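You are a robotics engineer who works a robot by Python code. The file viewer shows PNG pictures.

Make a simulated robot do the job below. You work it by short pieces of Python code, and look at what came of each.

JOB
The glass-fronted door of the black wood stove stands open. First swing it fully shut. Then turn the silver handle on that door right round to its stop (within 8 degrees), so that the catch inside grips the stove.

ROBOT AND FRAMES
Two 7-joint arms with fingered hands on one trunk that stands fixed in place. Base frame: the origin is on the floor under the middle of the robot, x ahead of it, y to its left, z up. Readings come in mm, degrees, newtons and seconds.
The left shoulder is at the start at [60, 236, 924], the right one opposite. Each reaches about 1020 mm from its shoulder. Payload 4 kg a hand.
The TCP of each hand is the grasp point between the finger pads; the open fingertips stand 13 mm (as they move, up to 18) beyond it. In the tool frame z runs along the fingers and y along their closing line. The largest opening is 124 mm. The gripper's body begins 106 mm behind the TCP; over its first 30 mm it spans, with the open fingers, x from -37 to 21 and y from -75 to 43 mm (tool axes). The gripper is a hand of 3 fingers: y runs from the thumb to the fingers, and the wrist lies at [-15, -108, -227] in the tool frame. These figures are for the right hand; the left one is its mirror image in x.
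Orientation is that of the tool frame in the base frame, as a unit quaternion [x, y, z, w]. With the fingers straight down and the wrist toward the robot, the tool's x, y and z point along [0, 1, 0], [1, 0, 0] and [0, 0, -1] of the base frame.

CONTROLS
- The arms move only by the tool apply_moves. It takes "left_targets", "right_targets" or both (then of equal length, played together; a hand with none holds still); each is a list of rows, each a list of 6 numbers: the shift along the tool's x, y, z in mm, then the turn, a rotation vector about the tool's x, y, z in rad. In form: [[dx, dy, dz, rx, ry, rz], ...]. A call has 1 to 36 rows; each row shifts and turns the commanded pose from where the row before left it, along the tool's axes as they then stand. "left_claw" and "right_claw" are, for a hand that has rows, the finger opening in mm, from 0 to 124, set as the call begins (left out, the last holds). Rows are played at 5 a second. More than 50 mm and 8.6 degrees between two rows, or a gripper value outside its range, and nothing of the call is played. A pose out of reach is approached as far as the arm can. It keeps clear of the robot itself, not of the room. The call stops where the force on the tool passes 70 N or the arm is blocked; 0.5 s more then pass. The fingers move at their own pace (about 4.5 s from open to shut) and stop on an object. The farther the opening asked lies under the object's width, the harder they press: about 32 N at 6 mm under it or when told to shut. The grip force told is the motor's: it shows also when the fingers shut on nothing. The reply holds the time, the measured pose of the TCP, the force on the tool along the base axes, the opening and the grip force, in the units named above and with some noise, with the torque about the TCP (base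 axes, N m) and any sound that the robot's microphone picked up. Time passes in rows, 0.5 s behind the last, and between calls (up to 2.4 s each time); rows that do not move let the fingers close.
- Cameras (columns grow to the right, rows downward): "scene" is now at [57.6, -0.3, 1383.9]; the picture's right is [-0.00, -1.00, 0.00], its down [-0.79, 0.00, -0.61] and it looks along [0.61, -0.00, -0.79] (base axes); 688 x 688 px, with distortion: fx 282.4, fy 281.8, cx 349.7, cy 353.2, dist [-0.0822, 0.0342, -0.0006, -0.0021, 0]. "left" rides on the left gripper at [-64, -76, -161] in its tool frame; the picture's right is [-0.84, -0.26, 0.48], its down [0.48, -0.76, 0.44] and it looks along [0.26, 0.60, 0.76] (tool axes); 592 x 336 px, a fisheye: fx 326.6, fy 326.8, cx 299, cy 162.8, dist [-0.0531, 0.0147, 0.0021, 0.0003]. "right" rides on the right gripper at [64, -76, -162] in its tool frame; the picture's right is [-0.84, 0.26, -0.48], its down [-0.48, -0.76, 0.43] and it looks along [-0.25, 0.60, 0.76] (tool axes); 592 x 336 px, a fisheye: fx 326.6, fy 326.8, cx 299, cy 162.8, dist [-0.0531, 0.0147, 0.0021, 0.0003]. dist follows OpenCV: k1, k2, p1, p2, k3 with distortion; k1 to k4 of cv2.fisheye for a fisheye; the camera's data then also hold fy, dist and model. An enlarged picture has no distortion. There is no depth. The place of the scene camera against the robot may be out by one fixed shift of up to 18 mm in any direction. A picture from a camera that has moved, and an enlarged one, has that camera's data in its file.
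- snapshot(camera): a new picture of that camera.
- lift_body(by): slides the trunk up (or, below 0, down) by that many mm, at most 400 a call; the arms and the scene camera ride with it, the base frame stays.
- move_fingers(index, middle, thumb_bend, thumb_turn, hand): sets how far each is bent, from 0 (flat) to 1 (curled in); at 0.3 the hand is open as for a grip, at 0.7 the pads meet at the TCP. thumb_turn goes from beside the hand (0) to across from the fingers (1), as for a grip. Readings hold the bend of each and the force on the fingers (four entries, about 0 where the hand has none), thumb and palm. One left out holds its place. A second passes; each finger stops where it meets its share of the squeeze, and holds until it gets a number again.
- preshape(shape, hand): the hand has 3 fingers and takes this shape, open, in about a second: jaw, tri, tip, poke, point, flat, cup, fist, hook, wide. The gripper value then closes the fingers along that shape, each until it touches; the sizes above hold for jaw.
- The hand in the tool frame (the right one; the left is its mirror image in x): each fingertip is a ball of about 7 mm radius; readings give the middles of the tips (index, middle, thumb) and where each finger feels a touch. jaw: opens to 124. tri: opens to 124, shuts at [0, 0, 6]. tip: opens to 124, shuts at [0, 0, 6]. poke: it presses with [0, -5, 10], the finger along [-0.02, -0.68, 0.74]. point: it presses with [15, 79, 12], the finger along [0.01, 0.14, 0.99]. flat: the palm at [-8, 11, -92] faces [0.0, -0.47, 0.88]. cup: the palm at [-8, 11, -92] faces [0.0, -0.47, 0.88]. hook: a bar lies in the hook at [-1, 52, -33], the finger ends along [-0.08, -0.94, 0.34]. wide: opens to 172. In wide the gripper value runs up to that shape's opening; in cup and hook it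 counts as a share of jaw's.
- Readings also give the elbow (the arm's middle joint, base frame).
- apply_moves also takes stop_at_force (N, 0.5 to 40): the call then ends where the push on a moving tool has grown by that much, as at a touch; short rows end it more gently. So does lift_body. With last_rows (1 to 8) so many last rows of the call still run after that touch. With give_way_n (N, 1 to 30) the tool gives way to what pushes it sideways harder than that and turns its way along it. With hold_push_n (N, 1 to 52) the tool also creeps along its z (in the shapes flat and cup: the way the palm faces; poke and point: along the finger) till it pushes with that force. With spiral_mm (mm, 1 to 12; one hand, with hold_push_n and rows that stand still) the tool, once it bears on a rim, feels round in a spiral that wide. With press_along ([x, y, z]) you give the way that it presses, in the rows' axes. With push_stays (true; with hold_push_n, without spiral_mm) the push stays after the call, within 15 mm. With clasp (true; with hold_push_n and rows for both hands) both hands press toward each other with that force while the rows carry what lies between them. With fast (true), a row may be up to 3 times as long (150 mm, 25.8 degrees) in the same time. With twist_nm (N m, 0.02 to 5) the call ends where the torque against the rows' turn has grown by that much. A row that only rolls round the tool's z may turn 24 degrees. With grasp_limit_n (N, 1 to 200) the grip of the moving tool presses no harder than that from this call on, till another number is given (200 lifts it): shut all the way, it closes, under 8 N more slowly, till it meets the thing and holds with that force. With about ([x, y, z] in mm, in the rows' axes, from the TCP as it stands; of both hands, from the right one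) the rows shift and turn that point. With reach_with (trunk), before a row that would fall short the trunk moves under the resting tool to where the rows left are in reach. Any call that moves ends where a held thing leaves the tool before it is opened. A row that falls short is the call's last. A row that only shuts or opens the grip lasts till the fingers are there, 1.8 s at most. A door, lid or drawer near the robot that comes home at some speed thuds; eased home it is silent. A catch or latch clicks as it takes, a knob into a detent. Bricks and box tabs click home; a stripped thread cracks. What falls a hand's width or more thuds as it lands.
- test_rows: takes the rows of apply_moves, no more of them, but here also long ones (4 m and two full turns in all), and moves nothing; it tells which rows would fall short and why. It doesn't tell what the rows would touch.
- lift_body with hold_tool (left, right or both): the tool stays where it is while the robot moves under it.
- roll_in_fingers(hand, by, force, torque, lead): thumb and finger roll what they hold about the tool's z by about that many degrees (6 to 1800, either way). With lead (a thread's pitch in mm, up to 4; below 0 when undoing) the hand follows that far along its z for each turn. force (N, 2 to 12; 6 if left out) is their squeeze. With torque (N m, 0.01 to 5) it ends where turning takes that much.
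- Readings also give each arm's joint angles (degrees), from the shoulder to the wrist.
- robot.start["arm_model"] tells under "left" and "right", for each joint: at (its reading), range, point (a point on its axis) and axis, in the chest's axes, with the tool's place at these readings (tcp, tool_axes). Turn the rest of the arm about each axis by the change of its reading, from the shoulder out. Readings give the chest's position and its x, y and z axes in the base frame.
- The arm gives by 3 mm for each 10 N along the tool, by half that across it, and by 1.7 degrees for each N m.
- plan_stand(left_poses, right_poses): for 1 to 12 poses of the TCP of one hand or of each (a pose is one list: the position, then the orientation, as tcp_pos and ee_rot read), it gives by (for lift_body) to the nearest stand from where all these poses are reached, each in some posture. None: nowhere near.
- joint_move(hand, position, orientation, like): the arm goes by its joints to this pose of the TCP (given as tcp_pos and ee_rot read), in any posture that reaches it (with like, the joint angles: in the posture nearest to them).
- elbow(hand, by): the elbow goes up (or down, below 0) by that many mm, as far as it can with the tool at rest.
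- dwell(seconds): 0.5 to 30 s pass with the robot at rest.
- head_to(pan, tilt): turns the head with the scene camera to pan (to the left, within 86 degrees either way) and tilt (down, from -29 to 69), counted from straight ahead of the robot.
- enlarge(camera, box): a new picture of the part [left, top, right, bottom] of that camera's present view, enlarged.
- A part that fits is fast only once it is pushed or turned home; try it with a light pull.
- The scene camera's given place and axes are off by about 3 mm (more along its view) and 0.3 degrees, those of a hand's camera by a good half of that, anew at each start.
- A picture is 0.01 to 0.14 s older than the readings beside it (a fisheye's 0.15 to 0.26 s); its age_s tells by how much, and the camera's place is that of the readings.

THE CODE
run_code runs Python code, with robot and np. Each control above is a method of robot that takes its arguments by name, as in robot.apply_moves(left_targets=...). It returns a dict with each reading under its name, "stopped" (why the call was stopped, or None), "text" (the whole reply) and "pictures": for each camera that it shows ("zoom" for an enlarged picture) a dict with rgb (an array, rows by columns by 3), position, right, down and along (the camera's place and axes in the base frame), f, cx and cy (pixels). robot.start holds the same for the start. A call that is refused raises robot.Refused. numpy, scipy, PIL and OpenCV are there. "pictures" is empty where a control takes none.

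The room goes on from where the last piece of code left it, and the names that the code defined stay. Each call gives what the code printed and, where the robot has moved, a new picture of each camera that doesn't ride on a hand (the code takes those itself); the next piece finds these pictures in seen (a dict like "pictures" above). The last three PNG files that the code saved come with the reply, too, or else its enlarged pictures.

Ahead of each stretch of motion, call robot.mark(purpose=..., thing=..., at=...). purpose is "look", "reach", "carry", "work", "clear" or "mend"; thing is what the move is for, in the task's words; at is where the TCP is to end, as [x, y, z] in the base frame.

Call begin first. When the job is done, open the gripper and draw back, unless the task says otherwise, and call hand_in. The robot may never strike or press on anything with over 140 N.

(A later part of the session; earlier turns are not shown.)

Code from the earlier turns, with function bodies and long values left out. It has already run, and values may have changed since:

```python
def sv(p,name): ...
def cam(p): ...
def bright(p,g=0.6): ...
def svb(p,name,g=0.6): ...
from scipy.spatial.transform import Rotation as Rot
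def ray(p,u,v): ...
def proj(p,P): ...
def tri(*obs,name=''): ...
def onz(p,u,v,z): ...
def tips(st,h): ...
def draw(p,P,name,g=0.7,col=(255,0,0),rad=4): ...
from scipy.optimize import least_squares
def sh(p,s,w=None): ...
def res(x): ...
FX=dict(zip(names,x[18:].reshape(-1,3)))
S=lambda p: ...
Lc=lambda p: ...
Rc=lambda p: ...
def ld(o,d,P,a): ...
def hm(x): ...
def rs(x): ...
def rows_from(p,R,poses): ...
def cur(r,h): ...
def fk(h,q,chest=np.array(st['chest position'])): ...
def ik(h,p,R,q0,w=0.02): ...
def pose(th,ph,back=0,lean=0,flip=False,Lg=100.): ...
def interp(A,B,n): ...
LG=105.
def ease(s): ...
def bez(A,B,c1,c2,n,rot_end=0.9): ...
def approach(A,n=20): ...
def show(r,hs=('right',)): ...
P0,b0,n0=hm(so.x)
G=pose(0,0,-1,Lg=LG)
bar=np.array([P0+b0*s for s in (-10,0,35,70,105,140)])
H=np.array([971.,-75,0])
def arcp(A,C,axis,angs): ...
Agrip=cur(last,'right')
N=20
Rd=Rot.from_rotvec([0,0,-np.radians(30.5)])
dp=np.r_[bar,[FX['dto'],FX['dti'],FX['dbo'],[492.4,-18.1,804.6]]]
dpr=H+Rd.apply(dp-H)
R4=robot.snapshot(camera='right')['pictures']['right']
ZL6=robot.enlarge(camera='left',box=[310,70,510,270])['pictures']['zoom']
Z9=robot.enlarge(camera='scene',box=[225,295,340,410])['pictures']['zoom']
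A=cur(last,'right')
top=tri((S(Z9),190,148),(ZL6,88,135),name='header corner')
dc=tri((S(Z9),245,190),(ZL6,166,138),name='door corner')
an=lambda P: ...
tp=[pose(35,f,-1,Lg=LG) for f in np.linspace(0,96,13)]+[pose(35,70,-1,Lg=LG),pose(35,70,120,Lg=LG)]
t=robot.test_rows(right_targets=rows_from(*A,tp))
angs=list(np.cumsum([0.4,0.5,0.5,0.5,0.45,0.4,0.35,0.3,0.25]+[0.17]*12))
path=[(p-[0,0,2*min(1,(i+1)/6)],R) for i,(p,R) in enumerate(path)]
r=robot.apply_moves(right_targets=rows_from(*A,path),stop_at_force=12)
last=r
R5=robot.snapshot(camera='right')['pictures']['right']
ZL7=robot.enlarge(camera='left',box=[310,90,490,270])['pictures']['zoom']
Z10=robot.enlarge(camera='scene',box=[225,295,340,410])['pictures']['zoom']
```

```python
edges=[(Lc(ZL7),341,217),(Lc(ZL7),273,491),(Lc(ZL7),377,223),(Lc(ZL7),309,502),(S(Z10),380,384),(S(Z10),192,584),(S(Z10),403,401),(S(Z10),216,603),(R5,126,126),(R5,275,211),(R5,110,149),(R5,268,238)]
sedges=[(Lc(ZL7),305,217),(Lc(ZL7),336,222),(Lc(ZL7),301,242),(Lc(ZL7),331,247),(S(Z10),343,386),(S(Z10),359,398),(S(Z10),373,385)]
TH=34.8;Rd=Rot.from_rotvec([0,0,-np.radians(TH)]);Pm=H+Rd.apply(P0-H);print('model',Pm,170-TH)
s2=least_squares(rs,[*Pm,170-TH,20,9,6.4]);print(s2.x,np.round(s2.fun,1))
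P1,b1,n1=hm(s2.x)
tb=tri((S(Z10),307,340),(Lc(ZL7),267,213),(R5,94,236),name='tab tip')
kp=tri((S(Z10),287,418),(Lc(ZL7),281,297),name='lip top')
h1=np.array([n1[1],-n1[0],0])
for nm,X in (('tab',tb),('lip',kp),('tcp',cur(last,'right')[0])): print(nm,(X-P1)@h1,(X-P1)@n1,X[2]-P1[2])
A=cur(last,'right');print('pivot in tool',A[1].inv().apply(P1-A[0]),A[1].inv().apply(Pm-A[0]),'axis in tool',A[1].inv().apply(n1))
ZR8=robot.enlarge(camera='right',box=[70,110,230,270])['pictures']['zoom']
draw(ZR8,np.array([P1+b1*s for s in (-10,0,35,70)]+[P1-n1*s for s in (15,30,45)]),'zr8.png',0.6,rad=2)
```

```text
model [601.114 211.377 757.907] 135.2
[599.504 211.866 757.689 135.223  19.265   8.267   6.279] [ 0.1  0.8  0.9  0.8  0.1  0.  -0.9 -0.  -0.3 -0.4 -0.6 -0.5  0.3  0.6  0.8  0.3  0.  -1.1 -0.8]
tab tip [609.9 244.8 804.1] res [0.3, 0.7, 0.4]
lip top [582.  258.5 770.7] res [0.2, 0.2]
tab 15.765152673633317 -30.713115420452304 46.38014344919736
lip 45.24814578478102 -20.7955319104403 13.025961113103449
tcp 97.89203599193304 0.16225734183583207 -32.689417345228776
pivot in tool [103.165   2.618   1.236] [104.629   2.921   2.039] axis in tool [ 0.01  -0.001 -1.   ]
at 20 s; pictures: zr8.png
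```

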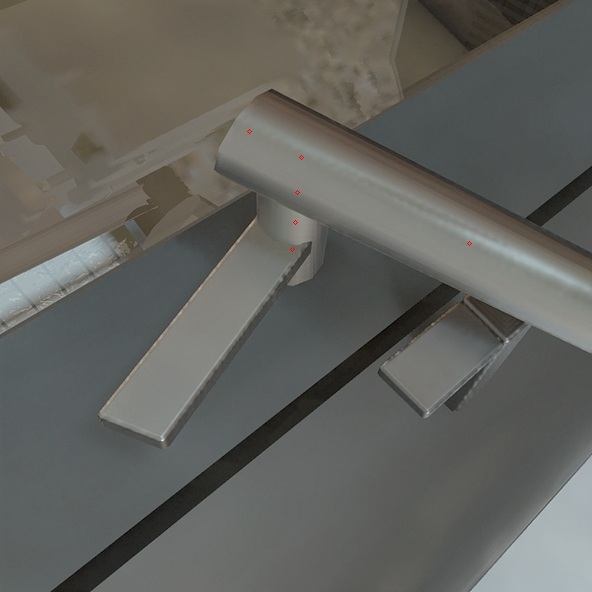

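```python
PC=(P1+Pm)/2
A=cur(last,'right');Ashut=A
angs=list(np.cumsum([1.2,2]+[2.7]*21+[2.2,1.8,1.4]+[1.0]*12))
path=arcp(A,PC,n1,angs)
path=[(p-n1*1.5*min(1,(i+1)/3),R) for i,(p,R) in enumerate(path)][:36]
print(angs[35])
rw=rows_from(*A,path)
t=robot.test_rows(right_targets=rw);print(t['text'])
if t['text'].startswith('every'):
    robot.mark(purpose='work',thing='silver handle on the stove door',at=arcp(A,PC,n1,[71])[0][0].round().tolist())
    r=robot.apply_moves(right_targets=rw,stop_at_force=20);show(r);last=r
    B=cur(r,'right');print('turned',np.degrees((B[1]*A[1].inv()).as_rotvec()@n1),'F tool',B[1].inv().apply(r['right_ft_force']))
    R6=robot.snapshot(camera='right')['pictures']['right'];svb(R6,'r6.png')
    ZL8=robot.enlarge(camera='left',box=[340,120,470,250])['pictures']['zoom'];svb(ZL8,'zl8.png',0.55)
    Z11=robot.enlarge(camera='scene',box=[225,305,340,420])['pictures']['zoom'];svb(Z11,'z11.png',0.55)
```

```text
75.30000000000003
every row is in reach
right fingertips at the last pose, as now bent (base frame): [[619.0, 202.0, 663.0], [620.0, 201.0, 646.0], [600.0, 225.0, 652.0]]
t 27.8 stopped None
  right tcp_pos [601.4, 211.8, 657.2]
  right ee_rot [0.634, 0.299, 0.668, -0.249]
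  right ft_force [-17.0, 5.0, 8.7]
  right torque [-0.06, -0.15, 0.04]
  right grip_width 18.5
  right gripper_force 32.1
  right finger forces [22.4, 10.7, 0.0, 0.1, 45.1, 0.0]
  right fingertips [[0.3, 10.8, 5.3], [-10.2, 11.5, 5.6], [0.2, -20.1, 7.7]]
  right joint angles [-14.3, 108.5, 15.8, 81.4, -0.4, -101.0, 51.9]
  right elbow [411.7, -84.9, 936.5]
  right_touch [[0.3, 8.1, 3.2], [-8.3, 8.0, 2.1], [1.6, -10.2, -4.0]]
  right joints allow a turn about the tool's z of [290.0, -230.0]
turned 74.88372782721495 F tool [ 10.119 -14.862  -8.149]
at 28 s; pictures: scene, r6.png, zl8.png, z11.png
```

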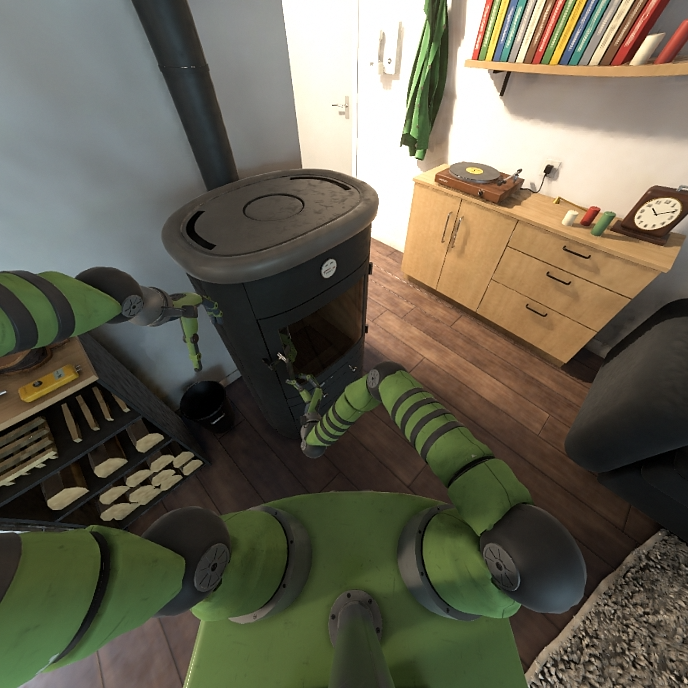

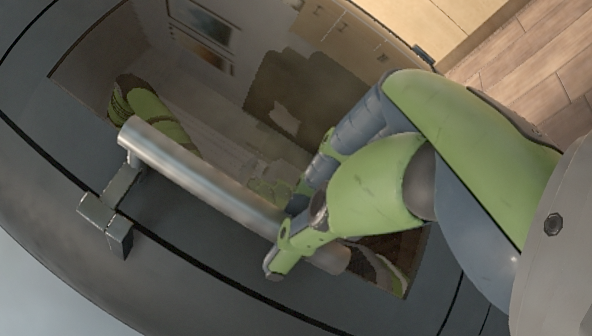

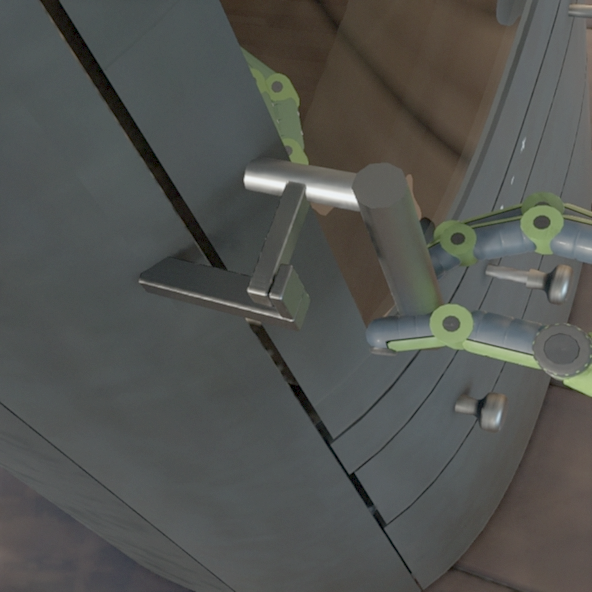

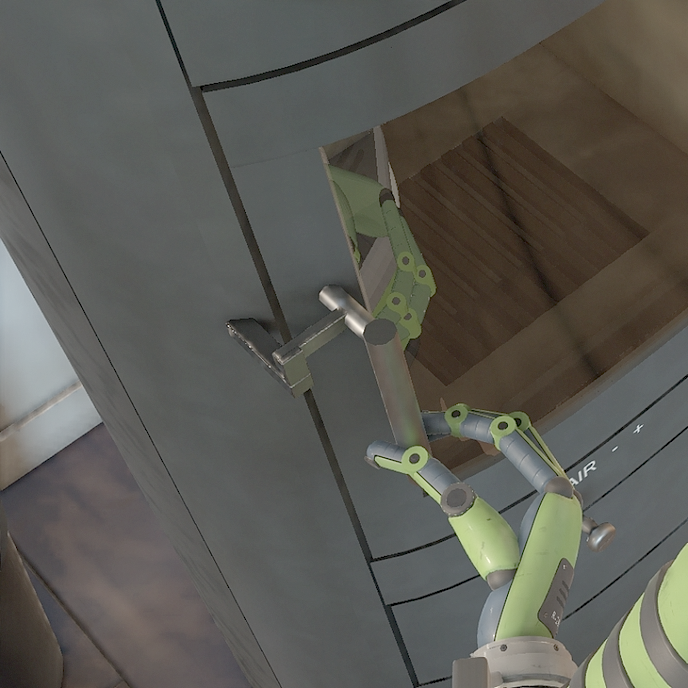

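```python
def barfit(ed):
    def f(x):
        P,b,n=hm(np.r_[x[:3],135.2,x[3]])
        return [ld(*ray(*e),P,b)-9 for e in ed]+list((x[:3]-PC)/2)
    s=least_squares(f,[*PC,88]);print(s.x,np.round(s.fun,1));return s.x
barfit([(Lc(ZL8),355,195),(Lc(ZL8),397,314),(Lc(ZL8),406,180),(Lc(ZL8),442,300),(S(Z11),364,338),(S(Z11),396,444),(S(Z11),396,328),(S(Z11),423,420),(R6,137,118),(R6,286,212),(R6,119,142),(R6,272,240)])
tb=tri((S(Z11),279,358),(Lc(ZL8),258,290),name='tab tip top');print((tb-PC)@h1,(tb-PC)@n1,tb[2]-PC[2])
ZR9=robot.enlarge(camera='right',box=[65,150,175,260])['pictures']['zoom'];svb(ZR9,'zr9.png',0.5)
Z12=robot.enlarge(camera='scene',box=[255,345,300,390])['pictures']['zoom'];svb(Z12,'z12.png',0.5)
ZL9=robot.enlarge(camera='left',box=[365,150,425,210])['pictures']['zoom'];svb(ZL9,'zl9.png',0.5)
```

```text
[602.255 211.135 757.8    90.063] [-0.1  1.3  0.1 -0.1  1.3  1.9 -1.  -0.5  0.6  2.  -1.5 -1.9  1.  -0.2  0. ]
tab tip top [589.4 267.2 760.1] res [0.7, 0.7]
46.89741003401463 -31.812708911902593 2.2882108542306696
at 28 s; pictures: zr9.png, z12.png, zl9.png
```

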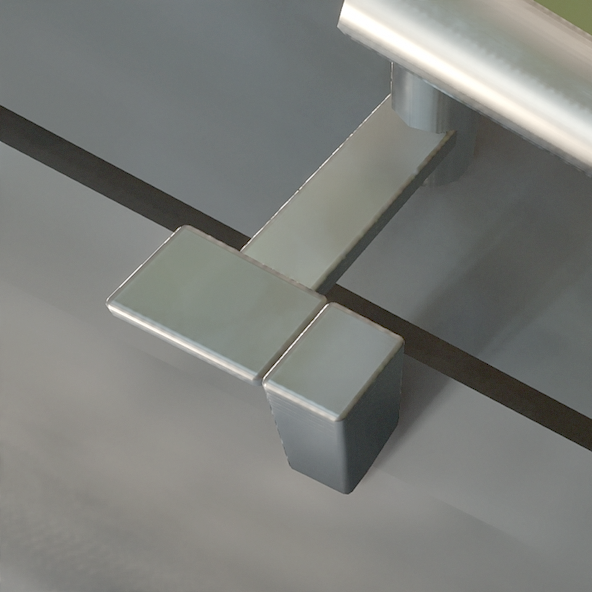

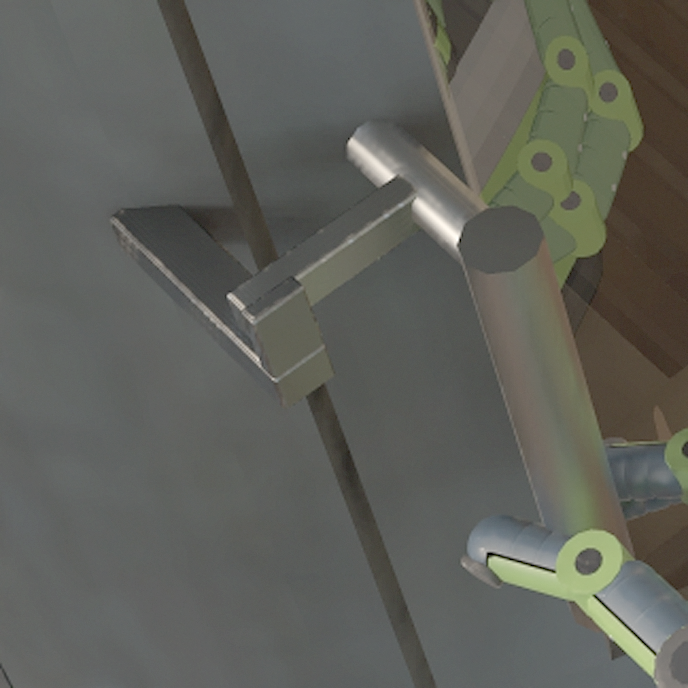

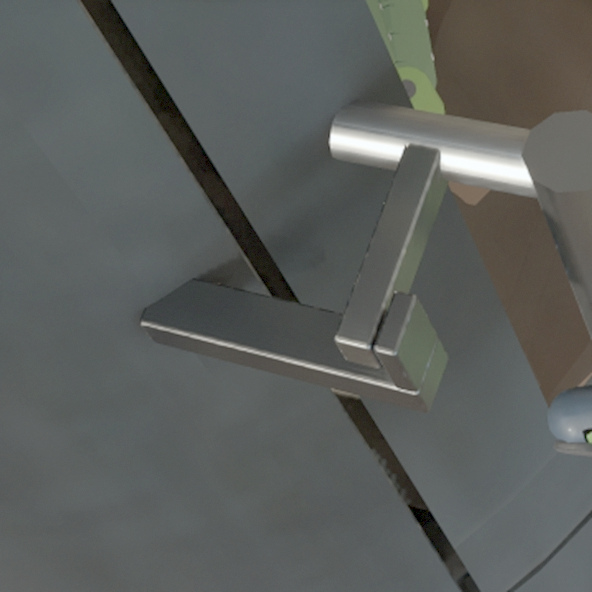

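```python
A=cur(last,'right')
rw=[[0]*6]+[[0,0,-d,0,0,0] for d in (5,11,17,21,21,17,12,6)]
t=robot.test_rows(right_targets=rw);print(t['text'])
if t['text'].startswith('every'):
    robot.mark(purpose='clear',thing='silver handle on the stove door',at=(A[0]+A[1].apply([0,0,-110])).round().tolist())
    r=robot.apply_moves(right_targets=rw,right_claw=100);show(r);last=r
    R7=robot.snapshot(camera='right')['pictures']['right']
    vb=np.array([PC+[1,0,-s] for s in (-10,0,35,70,105,140)]);draw(R7,vb,'r7.png',0.6,rad=2)
    ZL10=robot.enlarge(camera='left',box=[310,90,490,270])['pictures']['zoom'];draw(Lc(ZL10),vb,'zl10.png',0.55,rad=2)
    Z13=robot.enlarge(camera='scene',box=[225,305,340,420])['pictures']['zoom'];draw(S(Z13),vb,'z13.png',0.55,rad=2)
```

```text
every row is in reach
right fingertips at the last pose, as now bent (base frame): [[540.0, 125.0, 654.0], [541.0, 125.0, 644.0], [521.0, 149.0, 651.0]]
t 33.7 stopped None
  right tcp_pos [529.1, 128.2, 652.6]
  right ee_rot [0.638, 0.301, 0.667, -0.242]
  right ft_force [0.4, 0.0, 0.0]
  right torque [-0.03, -0.01, -0.02]
  right grip_width 101.2
  right gripper_force 0.1
  right finger forces [0.1, 0.0, 0.1, 0.0, 0.0, 0.0]
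  right fingertips [[8.3, 57.3, 5.5], [-8.8, 56.6, 5.2], [0.7, -57.9, 3.9]]
  right joint angles [-3.0, 107.7, 14.3, 98.9, -11.4, -114.7, 47.7]
  right elbow [424.4, -159.1, 916.4]
  right joints allow a turn about the tool's z of [310.0, -290.0]
at 34 s; pictures: scene, r7.png, zl10.png, z13.png
```

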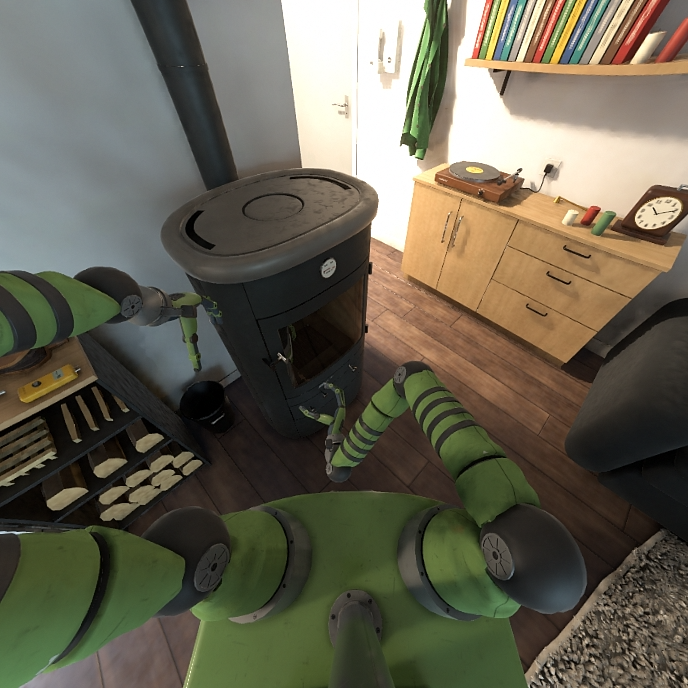

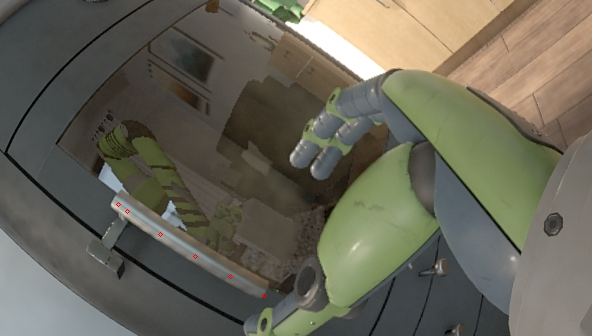

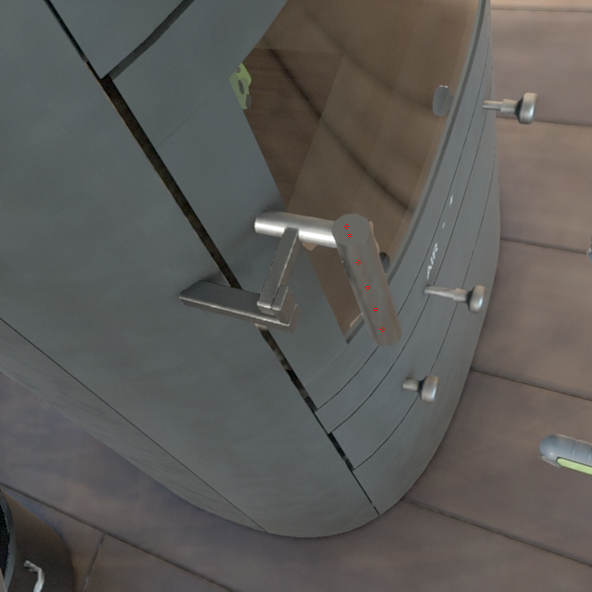

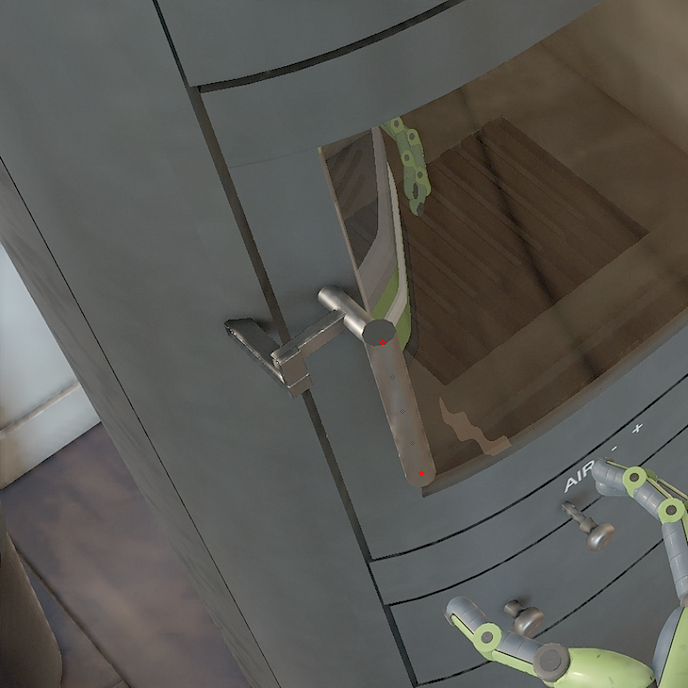

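Request:
hand_in()

```text
Handed in.
```

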